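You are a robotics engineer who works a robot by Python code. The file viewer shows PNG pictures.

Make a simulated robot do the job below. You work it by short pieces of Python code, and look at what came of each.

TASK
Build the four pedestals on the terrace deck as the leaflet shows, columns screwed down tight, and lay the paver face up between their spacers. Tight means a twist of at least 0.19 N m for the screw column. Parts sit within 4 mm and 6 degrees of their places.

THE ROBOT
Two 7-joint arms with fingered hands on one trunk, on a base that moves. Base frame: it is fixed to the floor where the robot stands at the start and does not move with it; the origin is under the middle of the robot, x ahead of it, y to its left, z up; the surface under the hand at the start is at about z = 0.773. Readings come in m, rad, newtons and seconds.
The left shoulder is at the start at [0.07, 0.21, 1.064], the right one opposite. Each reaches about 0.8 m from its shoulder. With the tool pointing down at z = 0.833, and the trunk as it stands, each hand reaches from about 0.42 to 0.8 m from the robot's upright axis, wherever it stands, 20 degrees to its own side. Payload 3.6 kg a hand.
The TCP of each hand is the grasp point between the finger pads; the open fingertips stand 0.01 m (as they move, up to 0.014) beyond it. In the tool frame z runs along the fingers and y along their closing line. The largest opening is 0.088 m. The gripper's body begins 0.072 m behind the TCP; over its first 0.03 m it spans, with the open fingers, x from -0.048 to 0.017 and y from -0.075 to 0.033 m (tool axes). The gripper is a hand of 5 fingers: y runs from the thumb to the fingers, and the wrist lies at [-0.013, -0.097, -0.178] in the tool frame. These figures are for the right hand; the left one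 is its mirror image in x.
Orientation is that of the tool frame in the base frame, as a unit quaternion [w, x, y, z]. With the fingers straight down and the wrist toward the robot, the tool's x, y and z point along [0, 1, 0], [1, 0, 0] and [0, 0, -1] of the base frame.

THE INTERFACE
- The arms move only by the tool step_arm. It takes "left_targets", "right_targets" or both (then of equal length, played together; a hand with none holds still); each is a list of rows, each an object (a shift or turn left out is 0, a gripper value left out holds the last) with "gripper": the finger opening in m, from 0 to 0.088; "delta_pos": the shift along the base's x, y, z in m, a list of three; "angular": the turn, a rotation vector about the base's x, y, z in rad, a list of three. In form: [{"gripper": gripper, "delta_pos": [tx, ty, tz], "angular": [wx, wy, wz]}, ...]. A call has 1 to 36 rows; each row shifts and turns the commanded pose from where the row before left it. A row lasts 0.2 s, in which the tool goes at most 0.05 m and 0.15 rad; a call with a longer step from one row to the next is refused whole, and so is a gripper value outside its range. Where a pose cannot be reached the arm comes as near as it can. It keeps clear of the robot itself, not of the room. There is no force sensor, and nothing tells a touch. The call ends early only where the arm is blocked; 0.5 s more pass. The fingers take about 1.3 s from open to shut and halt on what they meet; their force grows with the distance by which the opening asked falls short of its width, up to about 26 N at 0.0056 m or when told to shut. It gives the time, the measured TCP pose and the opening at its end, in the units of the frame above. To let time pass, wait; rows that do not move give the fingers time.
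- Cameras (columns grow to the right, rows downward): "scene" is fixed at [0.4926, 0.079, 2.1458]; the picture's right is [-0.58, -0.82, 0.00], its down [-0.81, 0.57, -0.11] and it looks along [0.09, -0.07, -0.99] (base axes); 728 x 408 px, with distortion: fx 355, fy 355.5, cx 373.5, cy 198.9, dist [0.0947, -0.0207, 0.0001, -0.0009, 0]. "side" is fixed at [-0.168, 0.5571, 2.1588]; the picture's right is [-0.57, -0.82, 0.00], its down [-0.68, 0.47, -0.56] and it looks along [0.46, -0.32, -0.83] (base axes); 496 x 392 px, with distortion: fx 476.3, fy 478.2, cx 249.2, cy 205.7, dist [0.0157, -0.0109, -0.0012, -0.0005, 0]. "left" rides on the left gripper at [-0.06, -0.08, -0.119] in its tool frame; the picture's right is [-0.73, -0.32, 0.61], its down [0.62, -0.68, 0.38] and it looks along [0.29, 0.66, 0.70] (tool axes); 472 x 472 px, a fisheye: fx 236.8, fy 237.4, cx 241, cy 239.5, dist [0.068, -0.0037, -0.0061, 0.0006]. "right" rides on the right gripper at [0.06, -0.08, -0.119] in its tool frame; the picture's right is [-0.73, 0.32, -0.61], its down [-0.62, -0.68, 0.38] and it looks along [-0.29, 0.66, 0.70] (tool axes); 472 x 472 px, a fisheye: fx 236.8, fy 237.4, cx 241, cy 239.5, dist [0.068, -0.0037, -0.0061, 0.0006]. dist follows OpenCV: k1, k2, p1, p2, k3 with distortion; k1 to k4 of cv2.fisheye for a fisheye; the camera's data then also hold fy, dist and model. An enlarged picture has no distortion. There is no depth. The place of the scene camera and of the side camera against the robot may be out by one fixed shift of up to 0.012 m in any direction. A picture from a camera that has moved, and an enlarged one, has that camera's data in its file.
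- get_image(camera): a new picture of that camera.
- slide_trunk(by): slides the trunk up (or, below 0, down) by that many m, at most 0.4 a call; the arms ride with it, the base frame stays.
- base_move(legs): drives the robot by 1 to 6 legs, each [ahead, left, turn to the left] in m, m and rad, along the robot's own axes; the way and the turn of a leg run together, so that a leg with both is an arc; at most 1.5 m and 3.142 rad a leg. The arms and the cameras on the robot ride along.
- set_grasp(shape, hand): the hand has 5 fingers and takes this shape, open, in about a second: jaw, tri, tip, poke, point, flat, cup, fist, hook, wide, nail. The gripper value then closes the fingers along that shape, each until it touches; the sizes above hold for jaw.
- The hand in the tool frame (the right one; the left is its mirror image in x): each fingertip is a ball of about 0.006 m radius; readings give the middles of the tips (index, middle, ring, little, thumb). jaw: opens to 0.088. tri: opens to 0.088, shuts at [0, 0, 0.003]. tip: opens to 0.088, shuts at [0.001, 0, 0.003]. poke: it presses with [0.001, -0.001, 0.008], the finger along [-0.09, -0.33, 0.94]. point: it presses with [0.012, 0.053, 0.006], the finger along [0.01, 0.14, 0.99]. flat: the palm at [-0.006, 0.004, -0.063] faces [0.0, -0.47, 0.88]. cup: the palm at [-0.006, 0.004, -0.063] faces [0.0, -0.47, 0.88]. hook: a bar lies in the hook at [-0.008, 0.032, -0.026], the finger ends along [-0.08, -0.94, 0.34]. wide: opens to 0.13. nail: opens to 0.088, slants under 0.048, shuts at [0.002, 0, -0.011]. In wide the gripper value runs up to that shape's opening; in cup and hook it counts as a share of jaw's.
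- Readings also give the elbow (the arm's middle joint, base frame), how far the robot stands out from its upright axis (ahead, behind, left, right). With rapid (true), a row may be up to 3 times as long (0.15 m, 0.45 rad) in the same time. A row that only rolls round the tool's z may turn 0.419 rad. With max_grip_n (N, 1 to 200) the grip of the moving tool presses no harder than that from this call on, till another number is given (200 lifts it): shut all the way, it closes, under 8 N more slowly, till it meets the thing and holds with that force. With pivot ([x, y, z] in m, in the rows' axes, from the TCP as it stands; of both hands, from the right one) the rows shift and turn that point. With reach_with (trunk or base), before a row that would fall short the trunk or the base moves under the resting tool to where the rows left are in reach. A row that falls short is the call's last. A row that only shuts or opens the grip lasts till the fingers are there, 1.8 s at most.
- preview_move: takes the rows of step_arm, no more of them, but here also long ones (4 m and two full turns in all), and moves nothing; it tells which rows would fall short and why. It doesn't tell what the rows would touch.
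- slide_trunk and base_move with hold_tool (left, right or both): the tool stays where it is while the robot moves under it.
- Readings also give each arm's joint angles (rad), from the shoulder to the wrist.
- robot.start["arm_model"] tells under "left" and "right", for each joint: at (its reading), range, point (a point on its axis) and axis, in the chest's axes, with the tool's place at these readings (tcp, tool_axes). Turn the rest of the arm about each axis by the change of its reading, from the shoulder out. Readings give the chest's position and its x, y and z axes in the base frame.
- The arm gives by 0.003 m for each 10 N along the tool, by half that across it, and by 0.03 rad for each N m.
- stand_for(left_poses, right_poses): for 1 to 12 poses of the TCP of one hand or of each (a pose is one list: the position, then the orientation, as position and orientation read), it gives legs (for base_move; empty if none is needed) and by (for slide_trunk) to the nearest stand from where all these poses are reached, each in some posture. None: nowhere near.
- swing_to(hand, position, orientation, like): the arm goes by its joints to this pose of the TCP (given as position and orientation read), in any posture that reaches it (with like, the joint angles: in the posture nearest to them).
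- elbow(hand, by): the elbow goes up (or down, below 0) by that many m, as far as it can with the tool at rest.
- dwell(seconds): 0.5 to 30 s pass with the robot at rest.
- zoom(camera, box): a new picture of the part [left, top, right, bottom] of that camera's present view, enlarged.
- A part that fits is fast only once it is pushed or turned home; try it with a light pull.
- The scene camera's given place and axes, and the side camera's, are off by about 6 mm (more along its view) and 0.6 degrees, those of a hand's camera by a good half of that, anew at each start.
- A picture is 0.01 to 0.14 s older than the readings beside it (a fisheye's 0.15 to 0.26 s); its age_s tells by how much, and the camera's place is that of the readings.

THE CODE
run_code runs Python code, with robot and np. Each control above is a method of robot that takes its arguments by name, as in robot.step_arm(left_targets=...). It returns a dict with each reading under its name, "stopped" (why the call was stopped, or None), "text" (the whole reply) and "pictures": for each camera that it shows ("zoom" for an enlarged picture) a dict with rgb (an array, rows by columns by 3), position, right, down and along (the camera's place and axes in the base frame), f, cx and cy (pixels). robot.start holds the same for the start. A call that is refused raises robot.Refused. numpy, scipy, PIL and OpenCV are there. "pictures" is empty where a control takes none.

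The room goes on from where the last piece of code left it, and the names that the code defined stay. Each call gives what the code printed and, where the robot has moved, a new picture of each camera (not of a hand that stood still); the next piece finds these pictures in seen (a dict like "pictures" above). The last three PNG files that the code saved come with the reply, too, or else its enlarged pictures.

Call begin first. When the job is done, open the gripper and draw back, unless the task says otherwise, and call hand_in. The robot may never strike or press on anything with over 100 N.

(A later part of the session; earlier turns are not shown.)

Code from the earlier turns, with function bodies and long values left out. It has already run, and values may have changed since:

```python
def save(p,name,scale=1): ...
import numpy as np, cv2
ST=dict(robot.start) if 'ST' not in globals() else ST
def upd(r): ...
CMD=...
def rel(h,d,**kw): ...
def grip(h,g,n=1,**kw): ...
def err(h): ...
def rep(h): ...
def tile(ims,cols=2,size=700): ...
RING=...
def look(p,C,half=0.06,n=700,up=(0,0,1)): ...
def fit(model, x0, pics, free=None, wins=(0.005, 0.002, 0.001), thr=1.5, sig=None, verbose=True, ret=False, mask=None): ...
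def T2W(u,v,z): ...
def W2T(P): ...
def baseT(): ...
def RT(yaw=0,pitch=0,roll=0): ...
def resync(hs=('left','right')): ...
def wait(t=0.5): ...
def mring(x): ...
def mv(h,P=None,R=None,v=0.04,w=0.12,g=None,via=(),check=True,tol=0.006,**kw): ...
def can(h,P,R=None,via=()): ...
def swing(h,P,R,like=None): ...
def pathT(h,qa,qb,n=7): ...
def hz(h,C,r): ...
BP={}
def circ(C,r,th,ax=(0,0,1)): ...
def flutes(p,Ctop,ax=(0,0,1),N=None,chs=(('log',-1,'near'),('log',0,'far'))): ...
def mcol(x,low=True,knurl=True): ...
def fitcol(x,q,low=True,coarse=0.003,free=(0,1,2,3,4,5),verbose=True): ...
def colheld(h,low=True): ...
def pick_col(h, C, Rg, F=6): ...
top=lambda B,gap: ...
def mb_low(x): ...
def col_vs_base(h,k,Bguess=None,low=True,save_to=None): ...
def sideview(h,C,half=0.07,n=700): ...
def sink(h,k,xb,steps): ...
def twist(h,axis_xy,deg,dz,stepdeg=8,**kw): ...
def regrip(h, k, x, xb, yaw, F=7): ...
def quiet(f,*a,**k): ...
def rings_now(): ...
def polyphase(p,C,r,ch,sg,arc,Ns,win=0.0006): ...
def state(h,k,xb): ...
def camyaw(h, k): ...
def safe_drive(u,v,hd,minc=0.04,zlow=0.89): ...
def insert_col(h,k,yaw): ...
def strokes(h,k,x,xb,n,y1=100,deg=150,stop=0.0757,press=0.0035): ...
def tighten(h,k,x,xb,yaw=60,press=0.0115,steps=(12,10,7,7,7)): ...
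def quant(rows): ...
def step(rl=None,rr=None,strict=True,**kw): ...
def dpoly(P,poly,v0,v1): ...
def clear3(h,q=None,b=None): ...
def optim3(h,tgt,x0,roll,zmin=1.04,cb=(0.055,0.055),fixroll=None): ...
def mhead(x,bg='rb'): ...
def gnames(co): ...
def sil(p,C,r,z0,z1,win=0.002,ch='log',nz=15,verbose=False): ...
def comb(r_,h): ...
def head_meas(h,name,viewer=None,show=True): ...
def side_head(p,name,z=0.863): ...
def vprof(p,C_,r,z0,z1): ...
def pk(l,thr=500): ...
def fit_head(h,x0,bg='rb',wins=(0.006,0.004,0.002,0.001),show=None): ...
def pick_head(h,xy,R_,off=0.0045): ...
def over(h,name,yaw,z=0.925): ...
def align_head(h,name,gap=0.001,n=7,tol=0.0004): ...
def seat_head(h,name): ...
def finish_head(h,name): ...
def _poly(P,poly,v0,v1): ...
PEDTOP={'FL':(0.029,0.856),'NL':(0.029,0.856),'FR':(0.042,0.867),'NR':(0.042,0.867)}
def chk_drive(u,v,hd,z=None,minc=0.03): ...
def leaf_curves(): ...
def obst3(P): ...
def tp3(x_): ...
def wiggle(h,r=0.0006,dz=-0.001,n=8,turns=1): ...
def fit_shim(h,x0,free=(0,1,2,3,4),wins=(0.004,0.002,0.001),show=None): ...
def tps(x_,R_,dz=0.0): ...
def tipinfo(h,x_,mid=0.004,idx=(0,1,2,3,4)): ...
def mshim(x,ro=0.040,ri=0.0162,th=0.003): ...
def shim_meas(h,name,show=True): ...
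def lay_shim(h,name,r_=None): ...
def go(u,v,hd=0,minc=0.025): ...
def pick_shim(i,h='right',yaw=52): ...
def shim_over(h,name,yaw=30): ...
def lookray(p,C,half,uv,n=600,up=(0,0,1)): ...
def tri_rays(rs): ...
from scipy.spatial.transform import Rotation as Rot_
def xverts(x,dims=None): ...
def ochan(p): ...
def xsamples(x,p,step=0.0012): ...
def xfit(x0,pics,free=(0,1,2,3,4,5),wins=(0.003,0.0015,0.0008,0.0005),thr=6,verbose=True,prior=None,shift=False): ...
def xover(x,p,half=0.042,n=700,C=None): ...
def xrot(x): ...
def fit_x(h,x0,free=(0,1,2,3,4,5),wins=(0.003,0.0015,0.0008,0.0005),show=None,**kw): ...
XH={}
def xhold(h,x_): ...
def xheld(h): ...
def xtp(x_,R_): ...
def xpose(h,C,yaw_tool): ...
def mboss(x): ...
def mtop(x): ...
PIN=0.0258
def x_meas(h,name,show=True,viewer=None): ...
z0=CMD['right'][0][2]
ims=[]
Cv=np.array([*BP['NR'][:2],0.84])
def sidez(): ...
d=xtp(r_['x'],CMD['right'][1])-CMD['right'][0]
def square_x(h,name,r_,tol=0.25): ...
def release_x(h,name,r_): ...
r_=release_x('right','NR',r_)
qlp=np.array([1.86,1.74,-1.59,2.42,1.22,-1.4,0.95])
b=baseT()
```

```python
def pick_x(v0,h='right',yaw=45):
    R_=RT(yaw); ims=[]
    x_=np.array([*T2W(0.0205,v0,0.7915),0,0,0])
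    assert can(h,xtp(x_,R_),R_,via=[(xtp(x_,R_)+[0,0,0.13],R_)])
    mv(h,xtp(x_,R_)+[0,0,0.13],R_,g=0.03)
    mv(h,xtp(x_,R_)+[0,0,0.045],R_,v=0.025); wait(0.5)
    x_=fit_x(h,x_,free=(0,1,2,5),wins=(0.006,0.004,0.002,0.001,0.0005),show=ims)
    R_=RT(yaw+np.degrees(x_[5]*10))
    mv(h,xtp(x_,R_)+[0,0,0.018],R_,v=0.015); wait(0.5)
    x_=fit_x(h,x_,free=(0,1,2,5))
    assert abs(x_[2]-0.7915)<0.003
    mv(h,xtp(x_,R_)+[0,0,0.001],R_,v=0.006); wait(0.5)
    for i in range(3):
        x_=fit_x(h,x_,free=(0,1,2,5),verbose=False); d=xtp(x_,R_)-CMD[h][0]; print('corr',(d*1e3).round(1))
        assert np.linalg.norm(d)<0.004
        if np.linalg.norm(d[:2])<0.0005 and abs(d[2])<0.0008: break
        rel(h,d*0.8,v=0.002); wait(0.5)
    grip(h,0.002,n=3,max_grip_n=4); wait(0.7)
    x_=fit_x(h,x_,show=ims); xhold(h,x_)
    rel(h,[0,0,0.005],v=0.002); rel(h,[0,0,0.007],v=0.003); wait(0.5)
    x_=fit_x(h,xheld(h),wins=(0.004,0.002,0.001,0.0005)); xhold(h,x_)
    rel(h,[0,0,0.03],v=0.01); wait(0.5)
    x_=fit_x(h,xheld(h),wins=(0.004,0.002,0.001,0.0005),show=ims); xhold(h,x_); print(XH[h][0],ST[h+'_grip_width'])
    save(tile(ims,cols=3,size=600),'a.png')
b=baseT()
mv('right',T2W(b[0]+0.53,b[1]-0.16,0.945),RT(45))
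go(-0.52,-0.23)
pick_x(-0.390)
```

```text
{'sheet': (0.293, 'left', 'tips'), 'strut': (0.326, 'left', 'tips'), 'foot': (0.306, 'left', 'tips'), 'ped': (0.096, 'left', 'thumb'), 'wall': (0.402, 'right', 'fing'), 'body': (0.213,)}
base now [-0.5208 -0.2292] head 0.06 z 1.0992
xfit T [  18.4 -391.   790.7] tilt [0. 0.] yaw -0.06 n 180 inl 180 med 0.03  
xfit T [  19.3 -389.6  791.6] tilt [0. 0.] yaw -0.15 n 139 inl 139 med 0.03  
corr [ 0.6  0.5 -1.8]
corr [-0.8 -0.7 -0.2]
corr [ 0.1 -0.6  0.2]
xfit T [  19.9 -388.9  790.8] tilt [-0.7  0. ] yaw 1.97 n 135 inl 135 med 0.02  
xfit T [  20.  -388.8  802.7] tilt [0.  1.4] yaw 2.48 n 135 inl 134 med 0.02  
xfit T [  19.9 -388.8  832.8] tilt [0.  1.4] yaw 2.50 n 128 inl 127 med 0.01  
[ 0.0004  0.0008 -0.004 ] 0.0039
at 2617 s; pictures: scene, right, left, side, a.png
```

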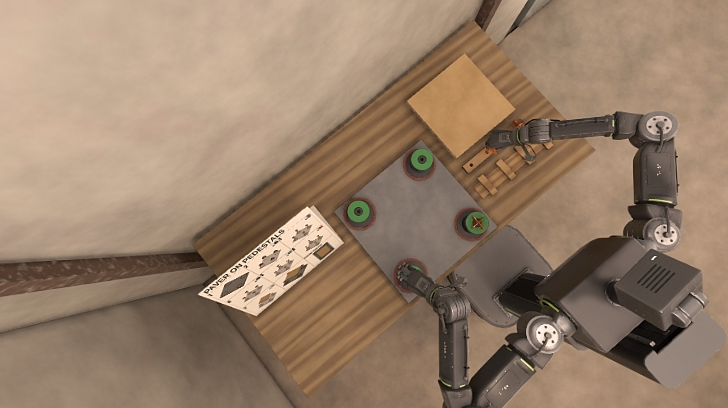

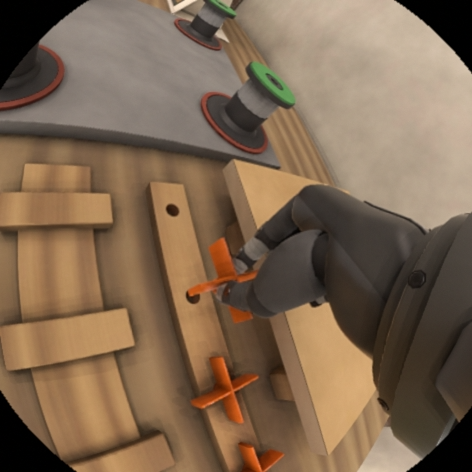

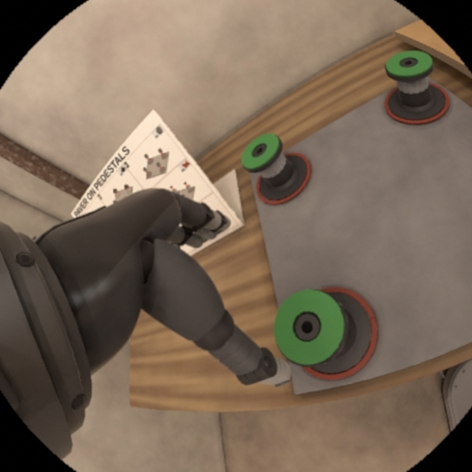

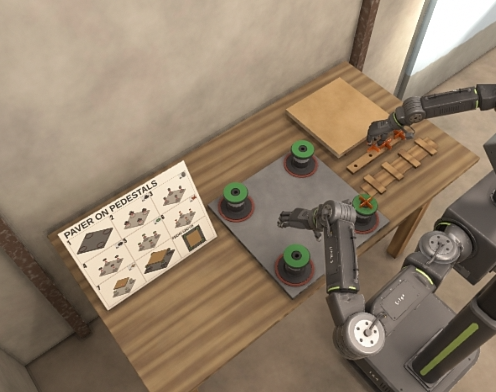

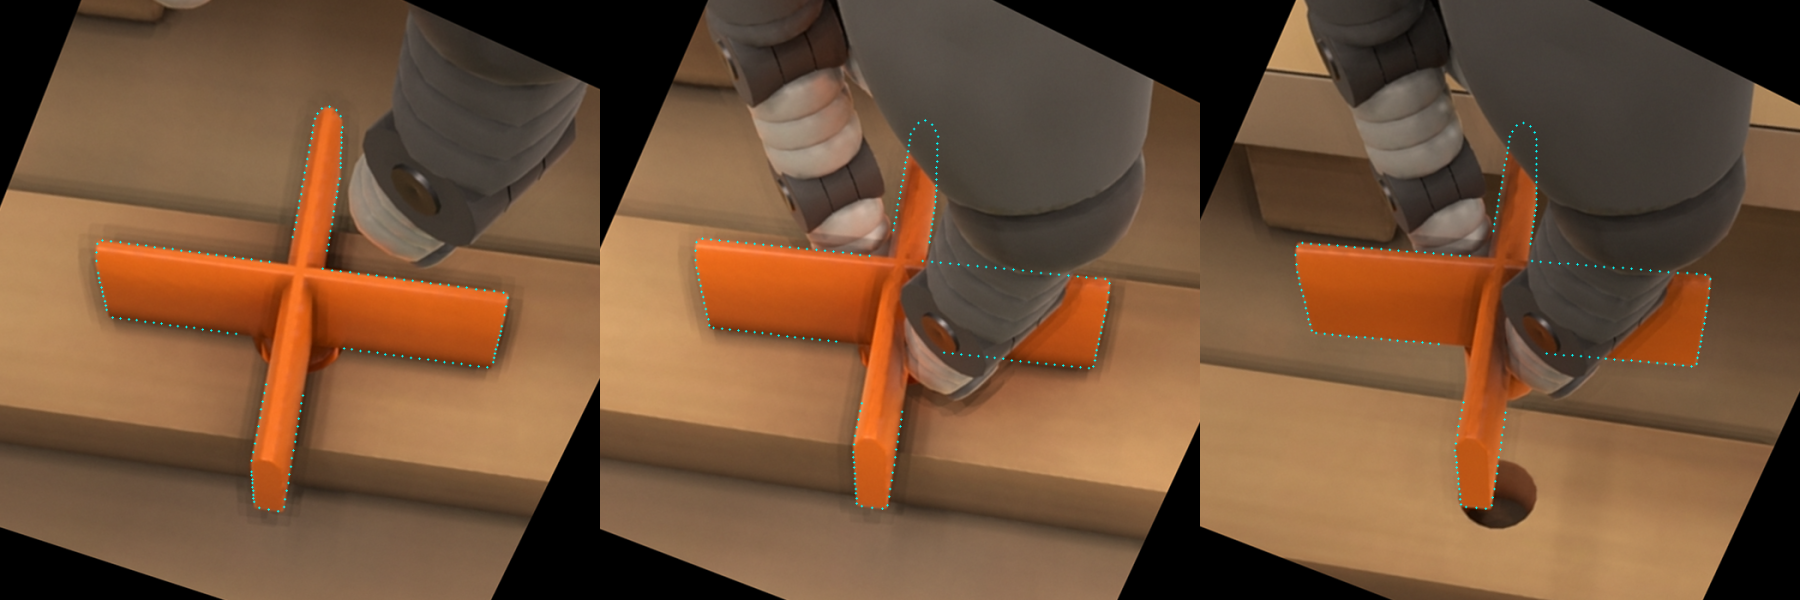

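```python
def x_over(h,name,yaw=45):
    P,R=xpose(h,[*BP[name][:2],0.945],yaw)
    assert can(h,P-[0,0,0.07],R,via=[(P,R)])
    mv(h,P,R,v=0.025); rel(h,[0,0,-0.04],v=0.015); wait(0.5)
def seat_x(h,name,yaw=45):
    for i in range(7):
        r_=x_meas(h,name,show=False); xhold(h,r_['x'])
        tl=np.degrees(np.linalg.norm(r_['x'][3:5])*10); yw=abs(np.degrees(r_['x'][5]*10))
        if np.linalg.norm(r_['off'])<0.00045 and r_['gap']<0.0022 and tl<1.0 and yw<0.5: break
        if tl>0.7 or yw>0.4 or r_['gap']>0.005:
            P,R=xpose(h,r_['xh']+[0,0,PIN+0.0025],yaw); mv(h,P,R,v=0.006,w=0.03)
        else: rel(h,[*(-0.7*r_['off']),-(r_['gap']-0.0013)*0.85],v=0.002)
        wait(0.5)
    else: r_=x_meas(h,name,show=False)
    assert np.linalg.norm(r_['off'])<0.0007
    rel(h,[*(-0.4*r_['off']),-(r_['gap']+0.002)],v=0.0015); wait(0.5)
    r_=x_meas(h,name,show=False); xhold(h,r_['x'])
    if r_['gap']>-0.0006: print('NOT IN'); return r_
    for dz in(-0.003,None):
        g0=r_['gap']
        if dz is None: dz=-(0.0087+g0)-0.0005
        rel(h,[0,0,dz],v=0.002); wait(0.5)
        r_=x_meas(h,name,show=False); xhold(h,r_['x'])
        if g0-r_['gap']<0.5*min(-dz,0.0087+g0): print('STUCK'); return r_
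    r_['ok']=r_['gap']<-0.0078
    return r_
def home_x(h,name):
    grip(h,0.002,n=1,max_grip_n=14)
    rel(h,[0,0,-0.003],v=0.002); wait(0.5); print('give',err(h)[0].round(1))
    r_=x_meas(h,name,show=False); xhold(h,r_['x']); z0=r_['x'][2]-r_['xb'][2]
    grip(h,0.002,n=1,max_grip_n=6)
    rel(h,[0,0,0.006],v=0.002); wait(0.5)
    r_=x_meas(h,name,show=False); xhold(h,r_['x']); z1=r_['x'][2]-r_['xb'][2]
    hh=fit(mtop,np.array([*r_['xh'][:2],r_['x'][2]-0.0172]),[r_['pq'],r_['pz']],wins=(0.001,0.0005),verbose=False)
    print('pull: cross rose %.1f mm; cross-boss %.1f (17.2 = fast); boss-base %.1f'%((z1-z0)*1e3,(r_['x'][2]-hh[2])*1e3,(hh[2]-r_['xb'][2])*1e3))
    im=look(r_['pq'],r_['x'][:3]-[0,0,0.015],0.045)
    rel(h,[0,0,-(z1-z0)-0.0006],v=0.002); wait(0.5)
    r_=x_meas(h,name,show=False); xhold(h,r_['x'])
    save(tile([im,look(r_['pq'],r_['x'][:3]-[0,0,0.015],0.045)]),'b.png')
    return r_
rel('right',[0,0,0.115],v=0.025)
go(-0.378,0.31)
x_over('right','FL'); print(clear3('right'),clear3('left'))
r_=seat_x('right','FL'); print(r_.get('ok'))
if r_.get('ok'): r_=home_x('right','FL')
```

```text
{'sheet': (0.067, 'right', 'fing'), 'strut': (0.144, 'right', 'fing'), 'foot': (0.183, 'right', 'tips'), 'ped': (0.049, 'right', 'thumb'), 'wall': (0.25, 'right', 'fing'), 'body': (0.067,)}
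base now [-0.3799  0.309 ] head -0.13 z 1.1018
{'sheet': (0.065, 'fing'), 'strut': (0.144, 'fing'), 'foot': (0.145, 'tips'), 'ped': (0.007, 'thumb'), 'wall': (0.261, 'fing')} {'sheet': (0.15, 'tips'), 'strut': (0.164, 'tips'), 'foot': (0.221, 'tips'), 'ped': (0.364, 'upper'), 'wall': (0.422, 'fing')}
base [0.6262 0.0651 0.7813] boss-base [ 0.45  0.06 86.37] pin-hole mm [-3.1   0.93] gap 11.4 tilt [-0.3 -0.7] yaw -0.98
base [0.6244 0.0642 0.781 ] boss-base [ 0.67  0.09 86.26] pin-hole mm [1.46 0.66] gap 3.4 tilt [0.2 0. ] yaw 0.84
base [0.6257 0.0649 0.7803] boss-base [ 0.23  0.05 86.44] pin-hole mm [-0.96 -0.78] gap 3.1 tilt [-0.  0.] yaw -0.04
base [0.6263 0.0646 0.7805] boss-base [ 0.22  0.01 86.41] pin-hole mm [-0.86  0.12] gap 1.4 tilt [0. 0.] yaw -0.03
base [0.6259 0.0649 0.781 ] boss-base [ 0.21  0.05 86.57] pin-hole mm [ 0.1  -0.27] gap 0.6 tilt [0. 0.] yaw -0.01
base [0.6256 0.0648 0.7813] boss-base [ 0.29  0.05 86.28] pin-hole mm [ 0.37 -0.05] gap -1.9 tilt [ 0. -0.] yaw -0.00
base [0.6253 0.0653 0.7812] boss-base [ 0.27 -0.01 86.16] pin-hole mm [ 0.43 -0.33] gap -4.7 tilt [ 0.5 -0.5] yaw -0.04
base [0.6256 0.0651 0.7814] boss-base [ 0.29 -0.2  85.74] pin-hole mm [ 0.52 -0.32] gap -8.8 tilt [-0.5 -0. ] yaw 0.03
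True
give [ 1.9  0.4 -0.2]
base [0.6251 0.0647 0.779 ] boss-base [ 0.4  -0.05 85.97] pin-hole mm [ 0.39 -0.04] gap -8.6 tilt [-0.4 -0.1] yaw -1.32
base [0.6247 0.0648 0.782 ] boss-base [-0.32  1.32 86.2 ] pin-hole mm [ 1.27 -1.39] gap -6.4 tilt [ 1.7 -0.1] yaw -0.24
pull: cross rose 2.4 mm; cross-boss 16.4 (17.2 = fast); boss-base 89.2
base [0.6252 0.0651 0.781 ] boss-base [ 0.62 -0.26 86.49] pin-hole mm [ 0.15 -0.01] gap -8.5 tilt [ 0.5 -0.4] yaw 0.17
at 2639 s; pictures: scene, right, left, side, b.png
```

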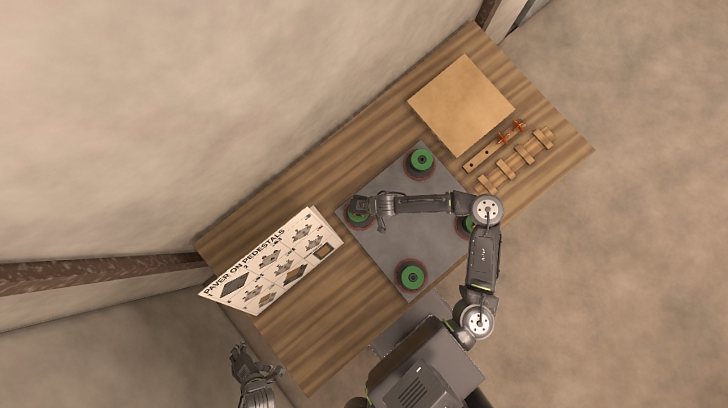

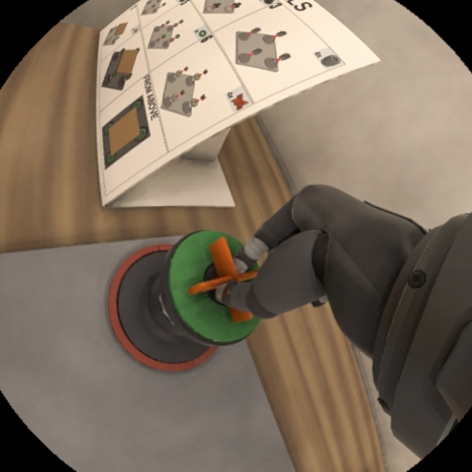

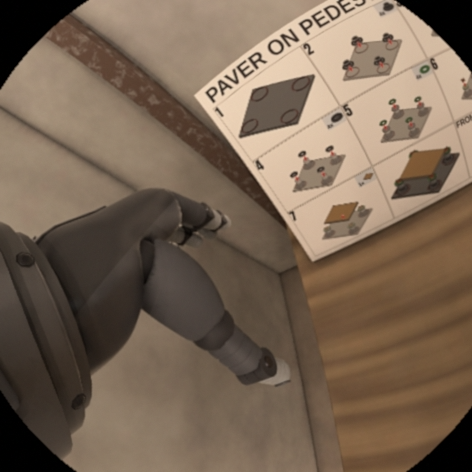

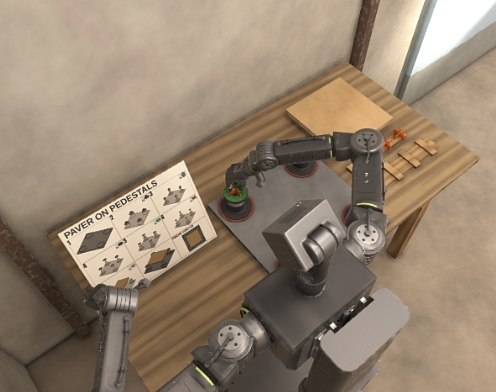

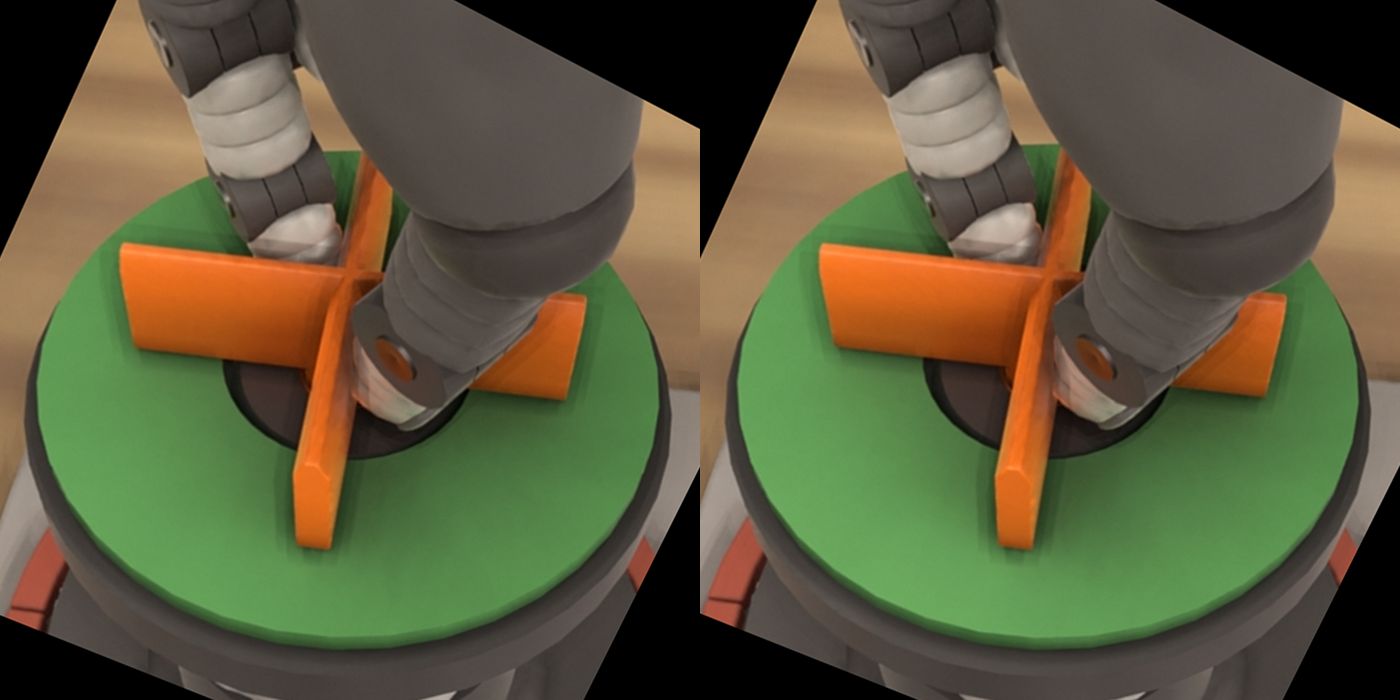

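```python
r_=square_x('right','FL',r_)
r_=release_x('right','FL',r_)
go(-0.52,-0.30)
pick_x(-0.469)
```

```text
base [0.6252 0.0652 0.7799] boss-base [ 0.32 -0.22 86.35] pin-hole mm [ 0.03 -0.03] gap -7.6 tilt [-0.1 -0.1] yaw 0.22
cross-ring (u,v) mm [  0.96  -1.02 102.85]
{'sheet': (0.069, 'right', 'fing'), 'strut': (0.145, 'right', 'fing'), 'foot': (0.182, 'right', 'tips'), 'ped': (0.047, 'right', 'thumb'), 'wall': (0.258, 'right', 'fing'), 'body': (0.068,)}
base now [-0.5207 -0.3039] head 0.15 z 1.101
xfit T [  19.4 -468.8  790.8] tilt [0. 0.] yaw 0.29 n 178 inl 178 med 0.03  
xfit T [  19.3 -468.8  792.4] tilt [0. 0.] yaw 0.08 n 144 inl 144 med 0.03  
corr [ 0.5 -0.3 -2.2]
corr [ 0.4 -0.6 -0.6]
corr [ 0.2  0.  -0.2]
xfit T [  19.5 -469.1  791. ] tilt [-1.  -0.1] yaw 2.27 n 131 inl 130 med 0.02  
xfit T [  19.7 -468.7  803.3] tilt [0.8 1.9] yaw 1.79 n 129 inl 129 med 0.02  
xfit T [  19.8 -468.7  833.3] tilt [0.8 2. ] yaw 1.78 n 128 inl 128 med 0.02  
[ 0.0008 -0.0002 -0.0047] 0.0028
at 2663 s; pictures: scene, right, left, side, a.png
```

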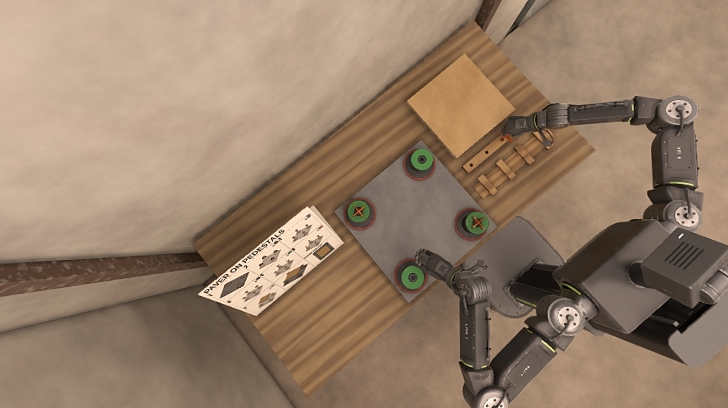

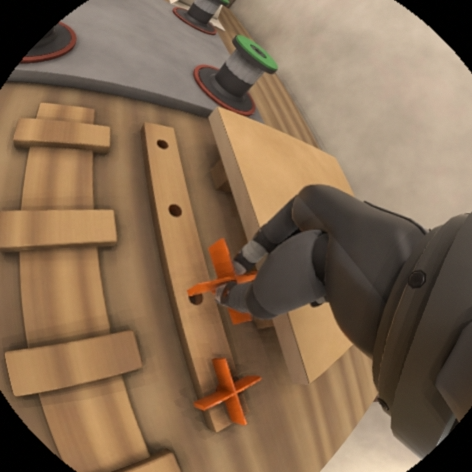

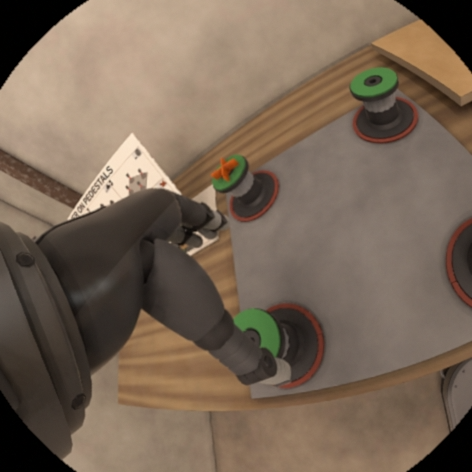

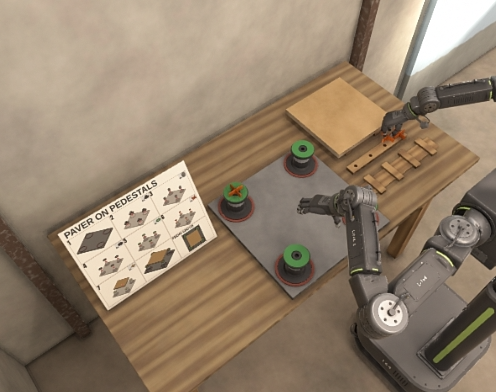

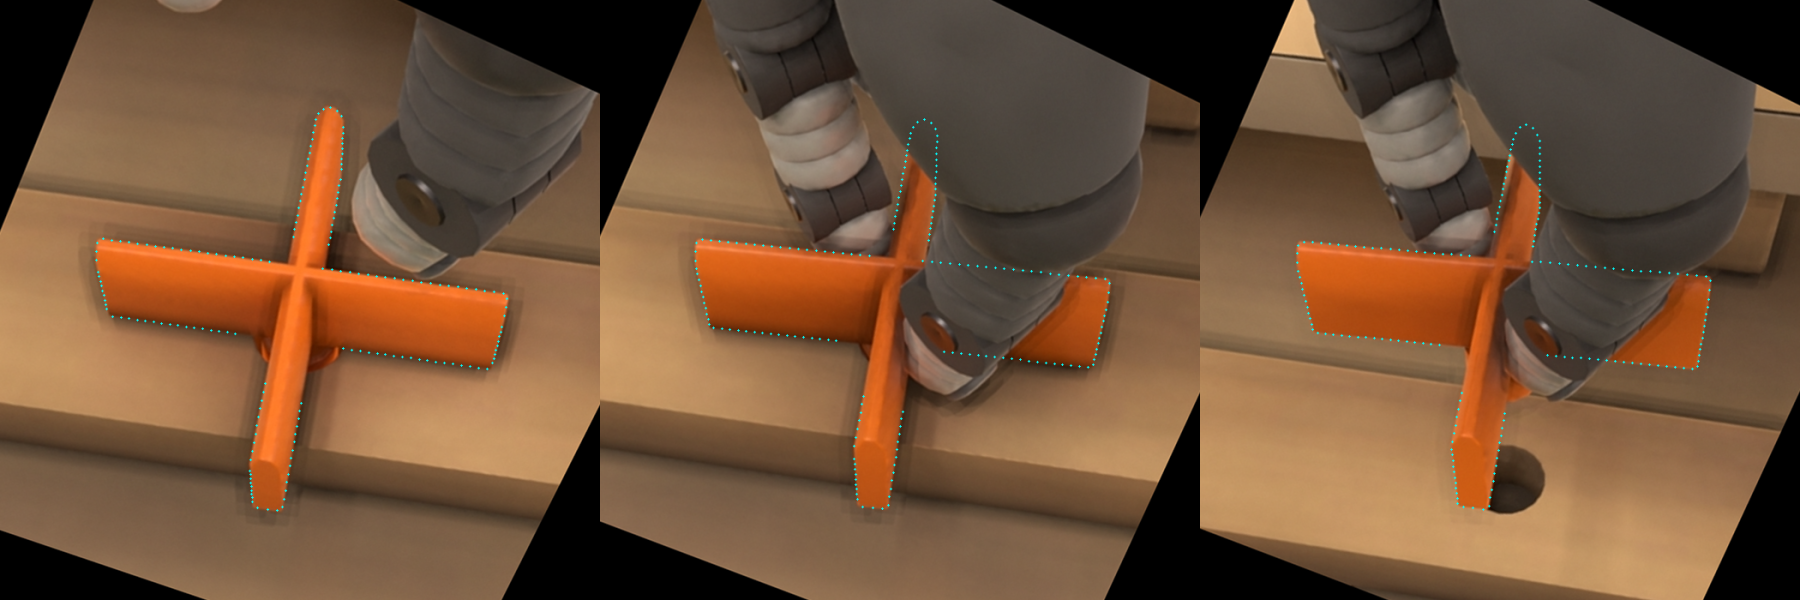

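```python
rel('right',[0,0,0.115],v=0.025)
go(-0.38,0.01)
x_over('right','FR')
r_=seat_x('right','FR'); print(r_.get('ok'))
if r_.get('ok'): r_=home_x('right','FR')
```

```text
{'sheet': (0.151, 'left', 'tips'), 'strut': (0.152, 'left', 'tips'), 'foot': (0.221, 'left', 'tips'), 'ped': (0.05, 'right', 'thumb'), 'wall': (0.252, 'right', 'fing'), 'body': (0.161,)}
base now [-0.3799  0.0105] head 0.14 z 1.0991
base [ 0.6477 -0.2388  0.7799] boss-base [-0.19  0.72 86.15] pin-hole mm [0.76 0.47] gap 13.1 tilt [-0.5 -0.4] yaw -0.36
base [ 0.6478 -0.2389  0.7797] boss-base [-0.01  0.69 86.1 ] pin-hole mm [-0.88 -0.13] gap 2.9 tilt [0.9 0.6] yaw 1.34
base [ 0.6485 -0.2387  0.7802] boss-base [-0.24  0.69 86.1 ] pin-hole mm [-0.32 -0.09] gap 1.8 tilt [ 0.1 -0. ] yaw 0.04
base [ 0.6477 -0.2384  0.7801] boss-base [-0.16  0.71 85.75] pin-hole mm [ 0.41 -0.41] gap -1.5 tilt [ 0.1 -0. ] yaw 0.05
base [ 0.6482 -0.2385  0.7796] boss-base [-0.04  0.68 85.81] pin-hole mm [-0.03 -0.23] gap -4.0 tilt [-0.3 -0.1] yaw 0.05
base [ 0.6482 -0.2386  0.7795] boss-base [-0.29  0.35 85.92] pin-hole mm [0.22 0.12] gap -9.2 tilt [-0.4  0.1] yaw 0.11
True
give [1.8 0.2 3.5]
base [ 0.6479 -0.2384  0.777 ] boss-base [-0.17  0.39 86.  ] pin-hole mm [ 0.48 -0.09] gap -8.8 tilt [-0.2  0. ] yaw -0.09
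base [ 0.6484 -0.2381  0.7795] boss-base [ 0.63  0.3  86.2 ] pin-hole mm [-0.3   0.09] gap -5.9 tilt [-1.8 -1.1] yaw -1.10
pull: cross rose 3.1 mm; cross-boss 16.3 (17.2 = fast); boss-base 89.7
base [ 0.6485 -0.2382  0.7791] boss-base [-0.34  0.36 85.88] pin-hole mm [ 0.37 -0.14] gap -8.6 tilt [-0.3  0.1] yaw 0.03
at 2683 s; pictures: scene, right, left, side, b.png
```

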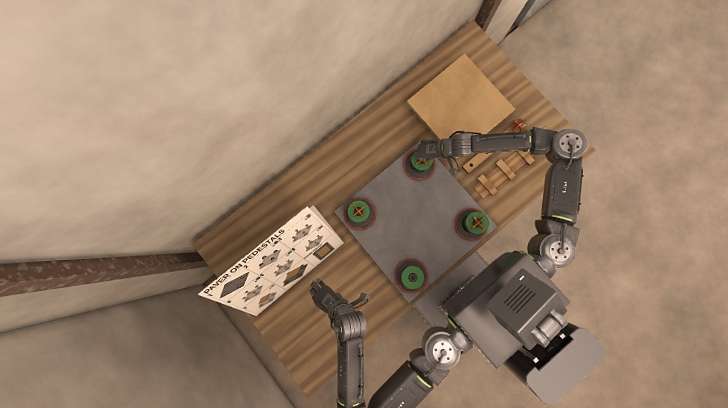

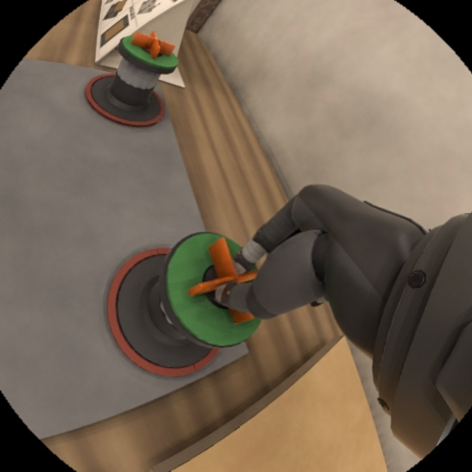

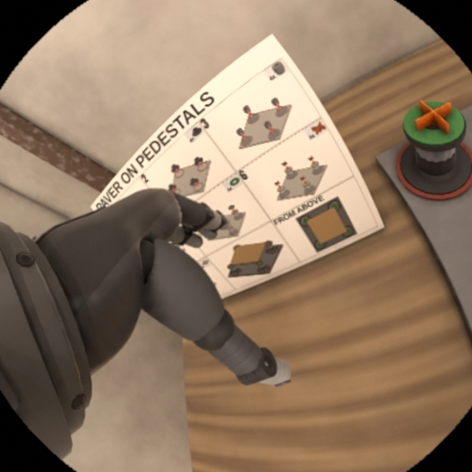

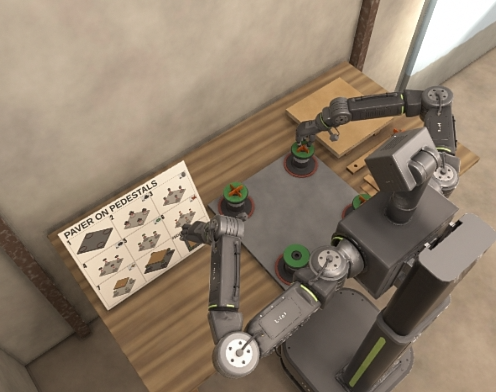

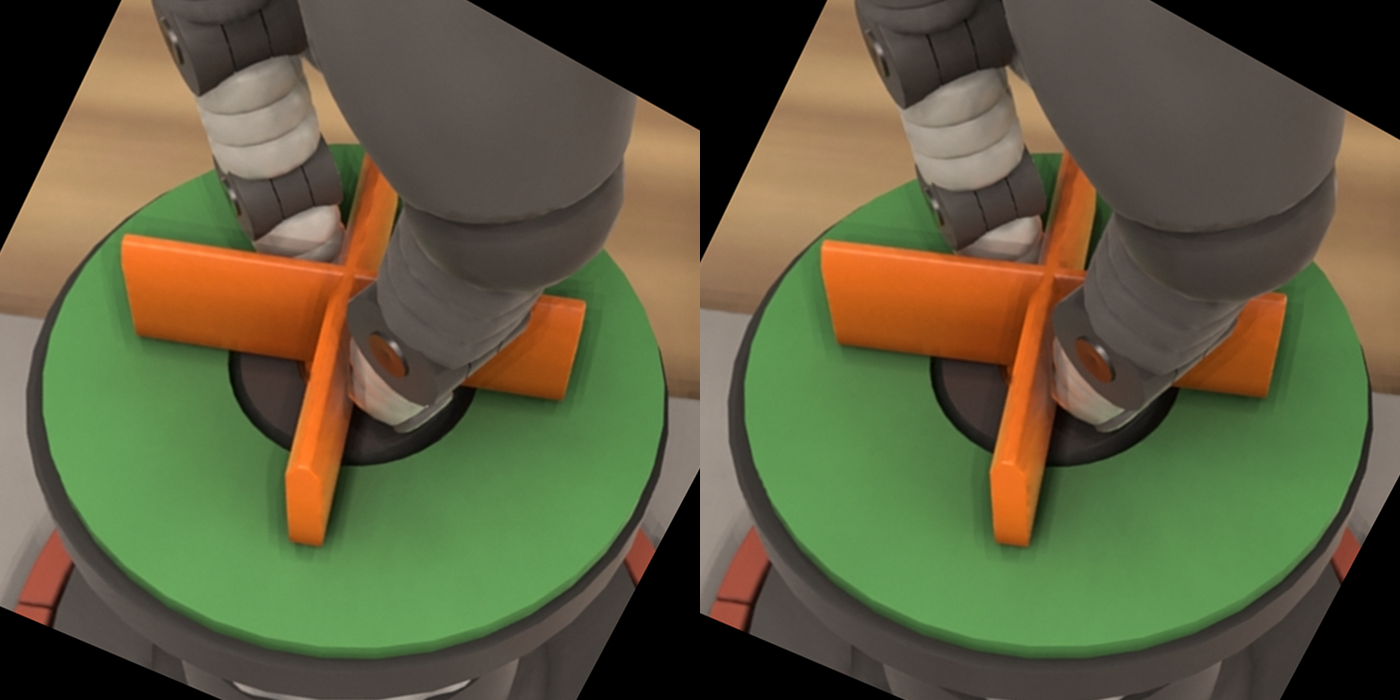

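```python
r_=square_x('right','FR',r_)
r_=release_x('right','FR',r_)
go(-0.525,-0.34)
pick_x(-0.548)
```

```text
base [ 0.6486 -0.2392  0.7799] boss-base [-0.19  0.32 85.52] pin-hole mm [ 0.26 -0.07] gap -8.4 tilt [-0.   0.1] yaw 0.06
cross-ring (u,v) mm [  0.58   0.04 102.85]
{'sheet': (0.151, 'left', 'tips'), 'strut': (0.152, 'left', 'tips'), 'foot': (0.22, 'left', 'tips'), 'ped': (0.045, 'right', 'thumb'), 'wall': (0.26, 'right', 'fing'), 'body': (0.145,)}
base now [-0.5231 -0.339 ] head 0.06 z 1.1027
xfit T [  20.9 -547.7  790.2] tilt [0. 0.] yaw 0.02 n 178 inl 177 med 0.04  
xfit T [  20.2 -547.5  791.1] tilt [0. 0.] yaw 0.02 n 145 inl 145 med 0.03  
corr [-0.2  0.5 -1.2]
corr [-0.2 -0.3 -0.7]
xfit T [  20.9 -545.9  791.2] tilt [-0.   0.7] yaw 1.76 n 130 inl 129 med 0.02  
xfit T [  20.9 -545.1  803.5] tilt [-1.3  0.7] yaw 1.11 n 127 inl 126 med 0.02  
xfit T [  20.9 -545.1  833.6] tilt [-1.3  0.6] yaw 1.07 n 131 inl 130 med 0.01  
[ 0.0007  0.0013 -0.005 ] 0.0107
at 2704 s; pictures: scene, right, left, side, a.png
```

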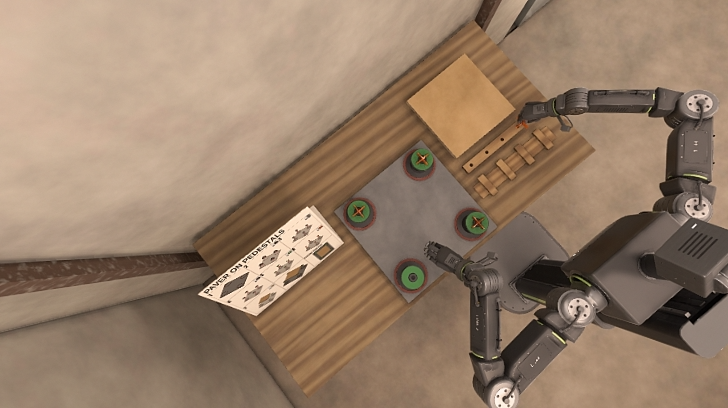

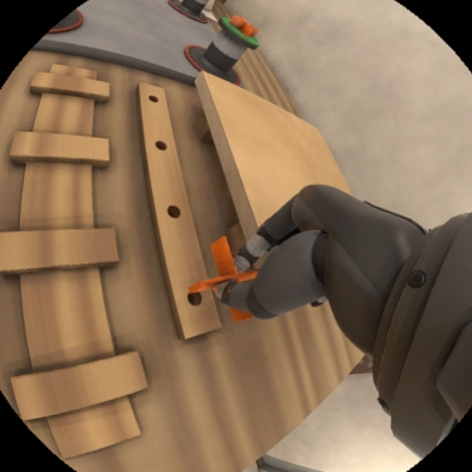

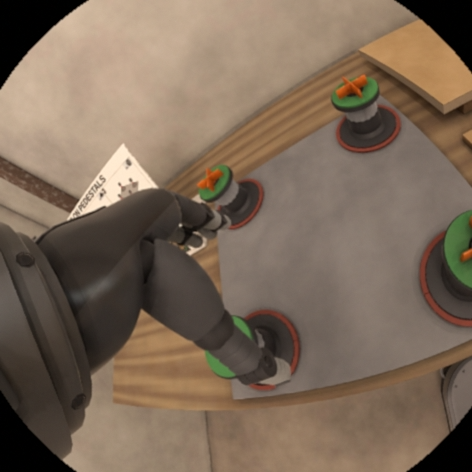

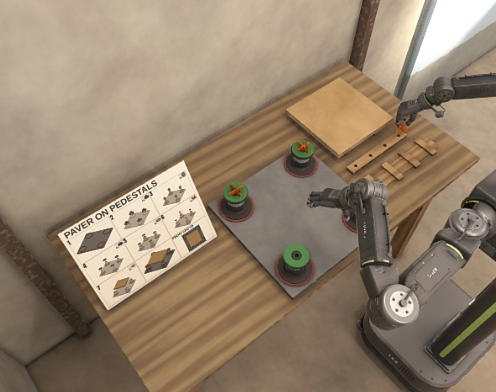

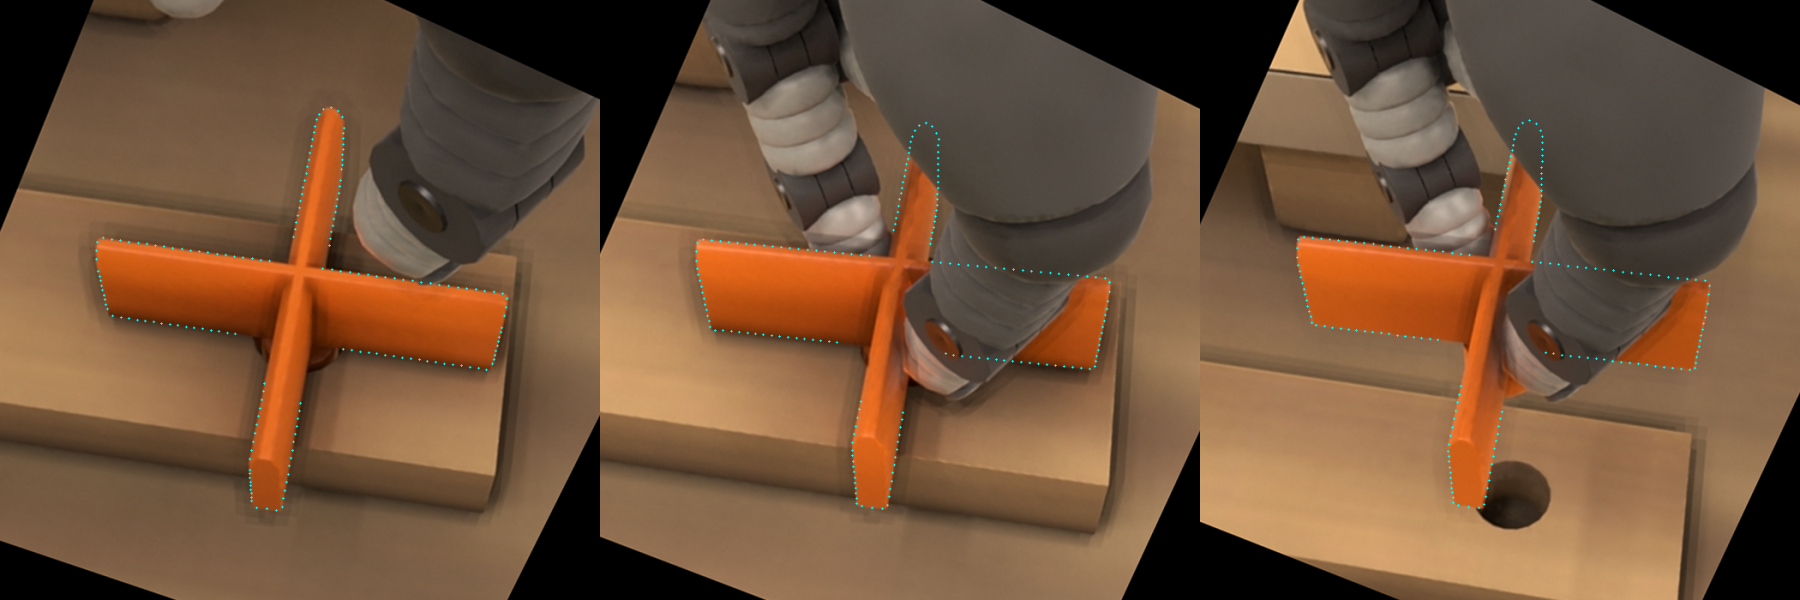

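```python
rel('right',[0,0,0.12],v=0.025)
go(-0.685,0.35)
x_over('right','NL')
r_=seat_x('right','NL'); print(r_.get('ok'))
if r_.get('ok'): r_=home_x('right','NL')
```

```text
{'sheet': (0.272, 'right', 'tips'), 'strut': (0.31, 'right', 'tips'), 'foot': (0.278, 'right', 'tips'), 'ped': (0.053, 'right', 'thumb'), 'wall': (0.393, 'right', 'fing'), 'body': (0.143,)}
base now [-0.6867  0.3417] head 0.32 z 1.1013
base [0.3198 0.0418 0.78  ] boss-base [-0.44  0.59 86.33] pin-hole mm [ 1.33 -0.76] gap 12.9 tilt [-0.1  0.1] yaw -0.29
base [0.3193 0.0419 0.781 ] boss-base [-0.27  0.39 86.26] pin-hole mm [0.22 0.1 ] gap 1.6 tilt [0.1 0. ] yaw 0.02
base [0.3202 0.0419 0.7805] boss-base [-0.19  0.43 85.84] pin-hole mm [-0.58 -0.04] gap -0.9 tilt [-0.7  0.4] yaw 0.06
base [0.3207 0.0418 0.7805] boss-base [-0.22  0.39 85.9 ] pin-hole mm [ 0.14 -0.29] gap -3.9 tilt [-3.9  1.7] yaw 0.26
base [0.3198 0.0424 0.78  ] boss-base [-0.4   0.15 85.77] pin-hole mm [-0.07 -0.12] gap -8.8 tilt [-0.2  0.1] yaw 1.60
True
give [1.9 0.4 1. ]
base [0.3192 0.0424 0.7775] boss-base [-0.44  1.09 86.12] pin-hole mm [ 0.07 -0.17] gap -8.3 tilt [0.  0.2] yaw 12.28
base [0.3196 0.0429 0.78  ] boss-base [ 0.37  0.19 86.2 ] pin-hole mm [-0.35 -0.27] gap -5.6 tilt [-1.3 -0.2] yaw -1.90
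pull: cross rose 2.8 mm; cross-boss 18.1 (17.2 = fast); boss-base 88.3
base [0.3191 0.0424 0.7797] boss-base [-0.04  0.42 85.9 ] pin-hole mm [ 0.3  -0.09] gap -8.3 tilt [-0.2  0.1] yaw -1.36
at 2725 s; pictures: scene, right, left, side, b.png
```

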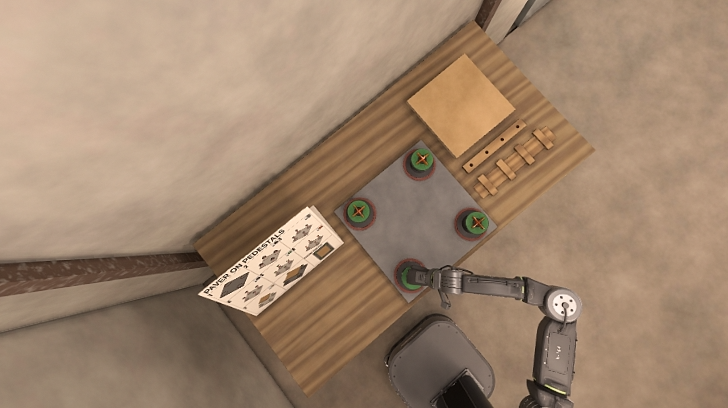

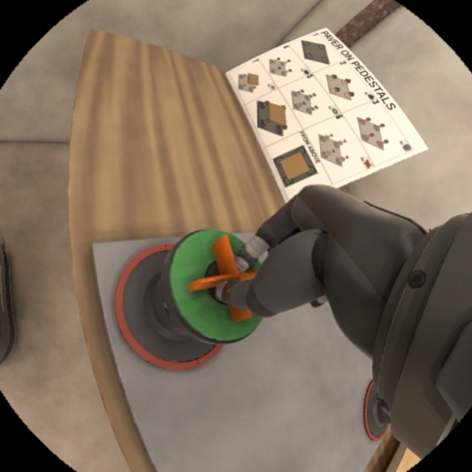

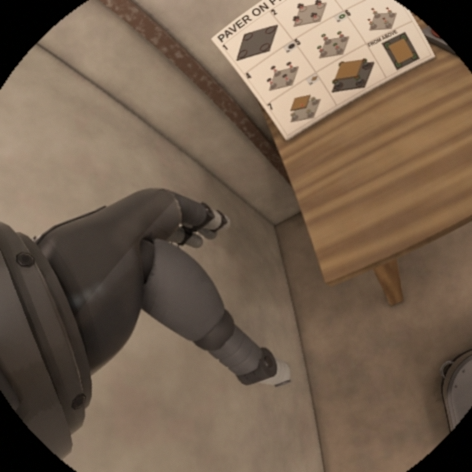

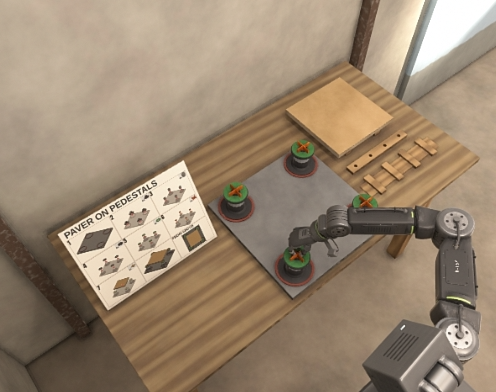

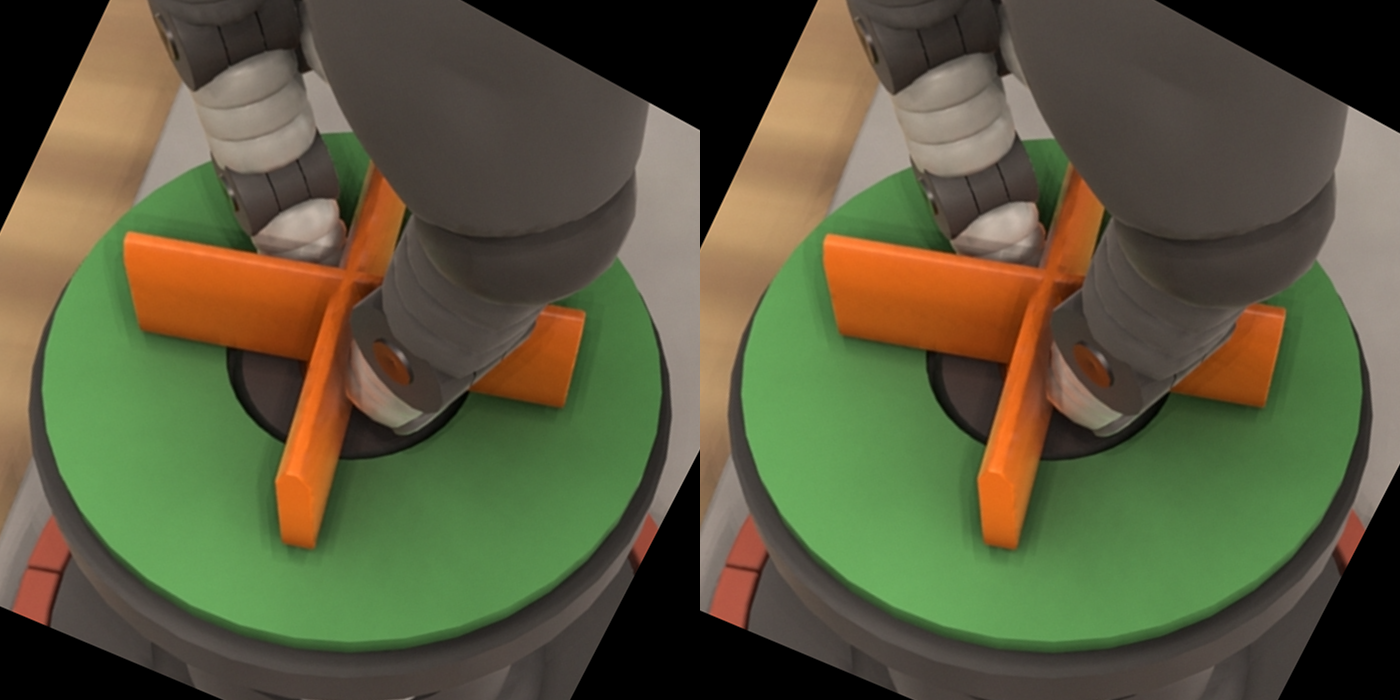

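```python
r_=square_x('right','NL',r_)
r_=release_x('right','NL',r_)
```

```text
base [0.3189 0.0427 0.7801] boss-base [-0.31  0.09 85.96] pin-hole mm [ 0.3  -0.08] gap -8.3 tilt [-0.2 -0. ] yaw -0.43
base [0.3192 0.0419 0.78  ] boss-base [-0.42  0.48 85.92] pin-hole mm [ 0.25 -0.1 ] gap -8.2 tilt [-0.2  0. ] yaw 1.68
base [0.3193 0.0425 0.7798] boss-base [-0.23 -0.09 85.9 ] pin-hole mm [ 0.25 -0.04] gap -8.1 tilt [-0.3 -0. ] yaw 1.78
base [0.3192 0.042  0.7797] boss-base [-0.16 -0.11 85.91] pin-hole mm [ 0.22 -0.08] gap -8.0 tilt [-0.   0.1] yaw 1.81
cross-ring (u,v) mm [ -1.27  -0.37 102.87]
at 2734 s; pictures: scene, right, side, a.png
```

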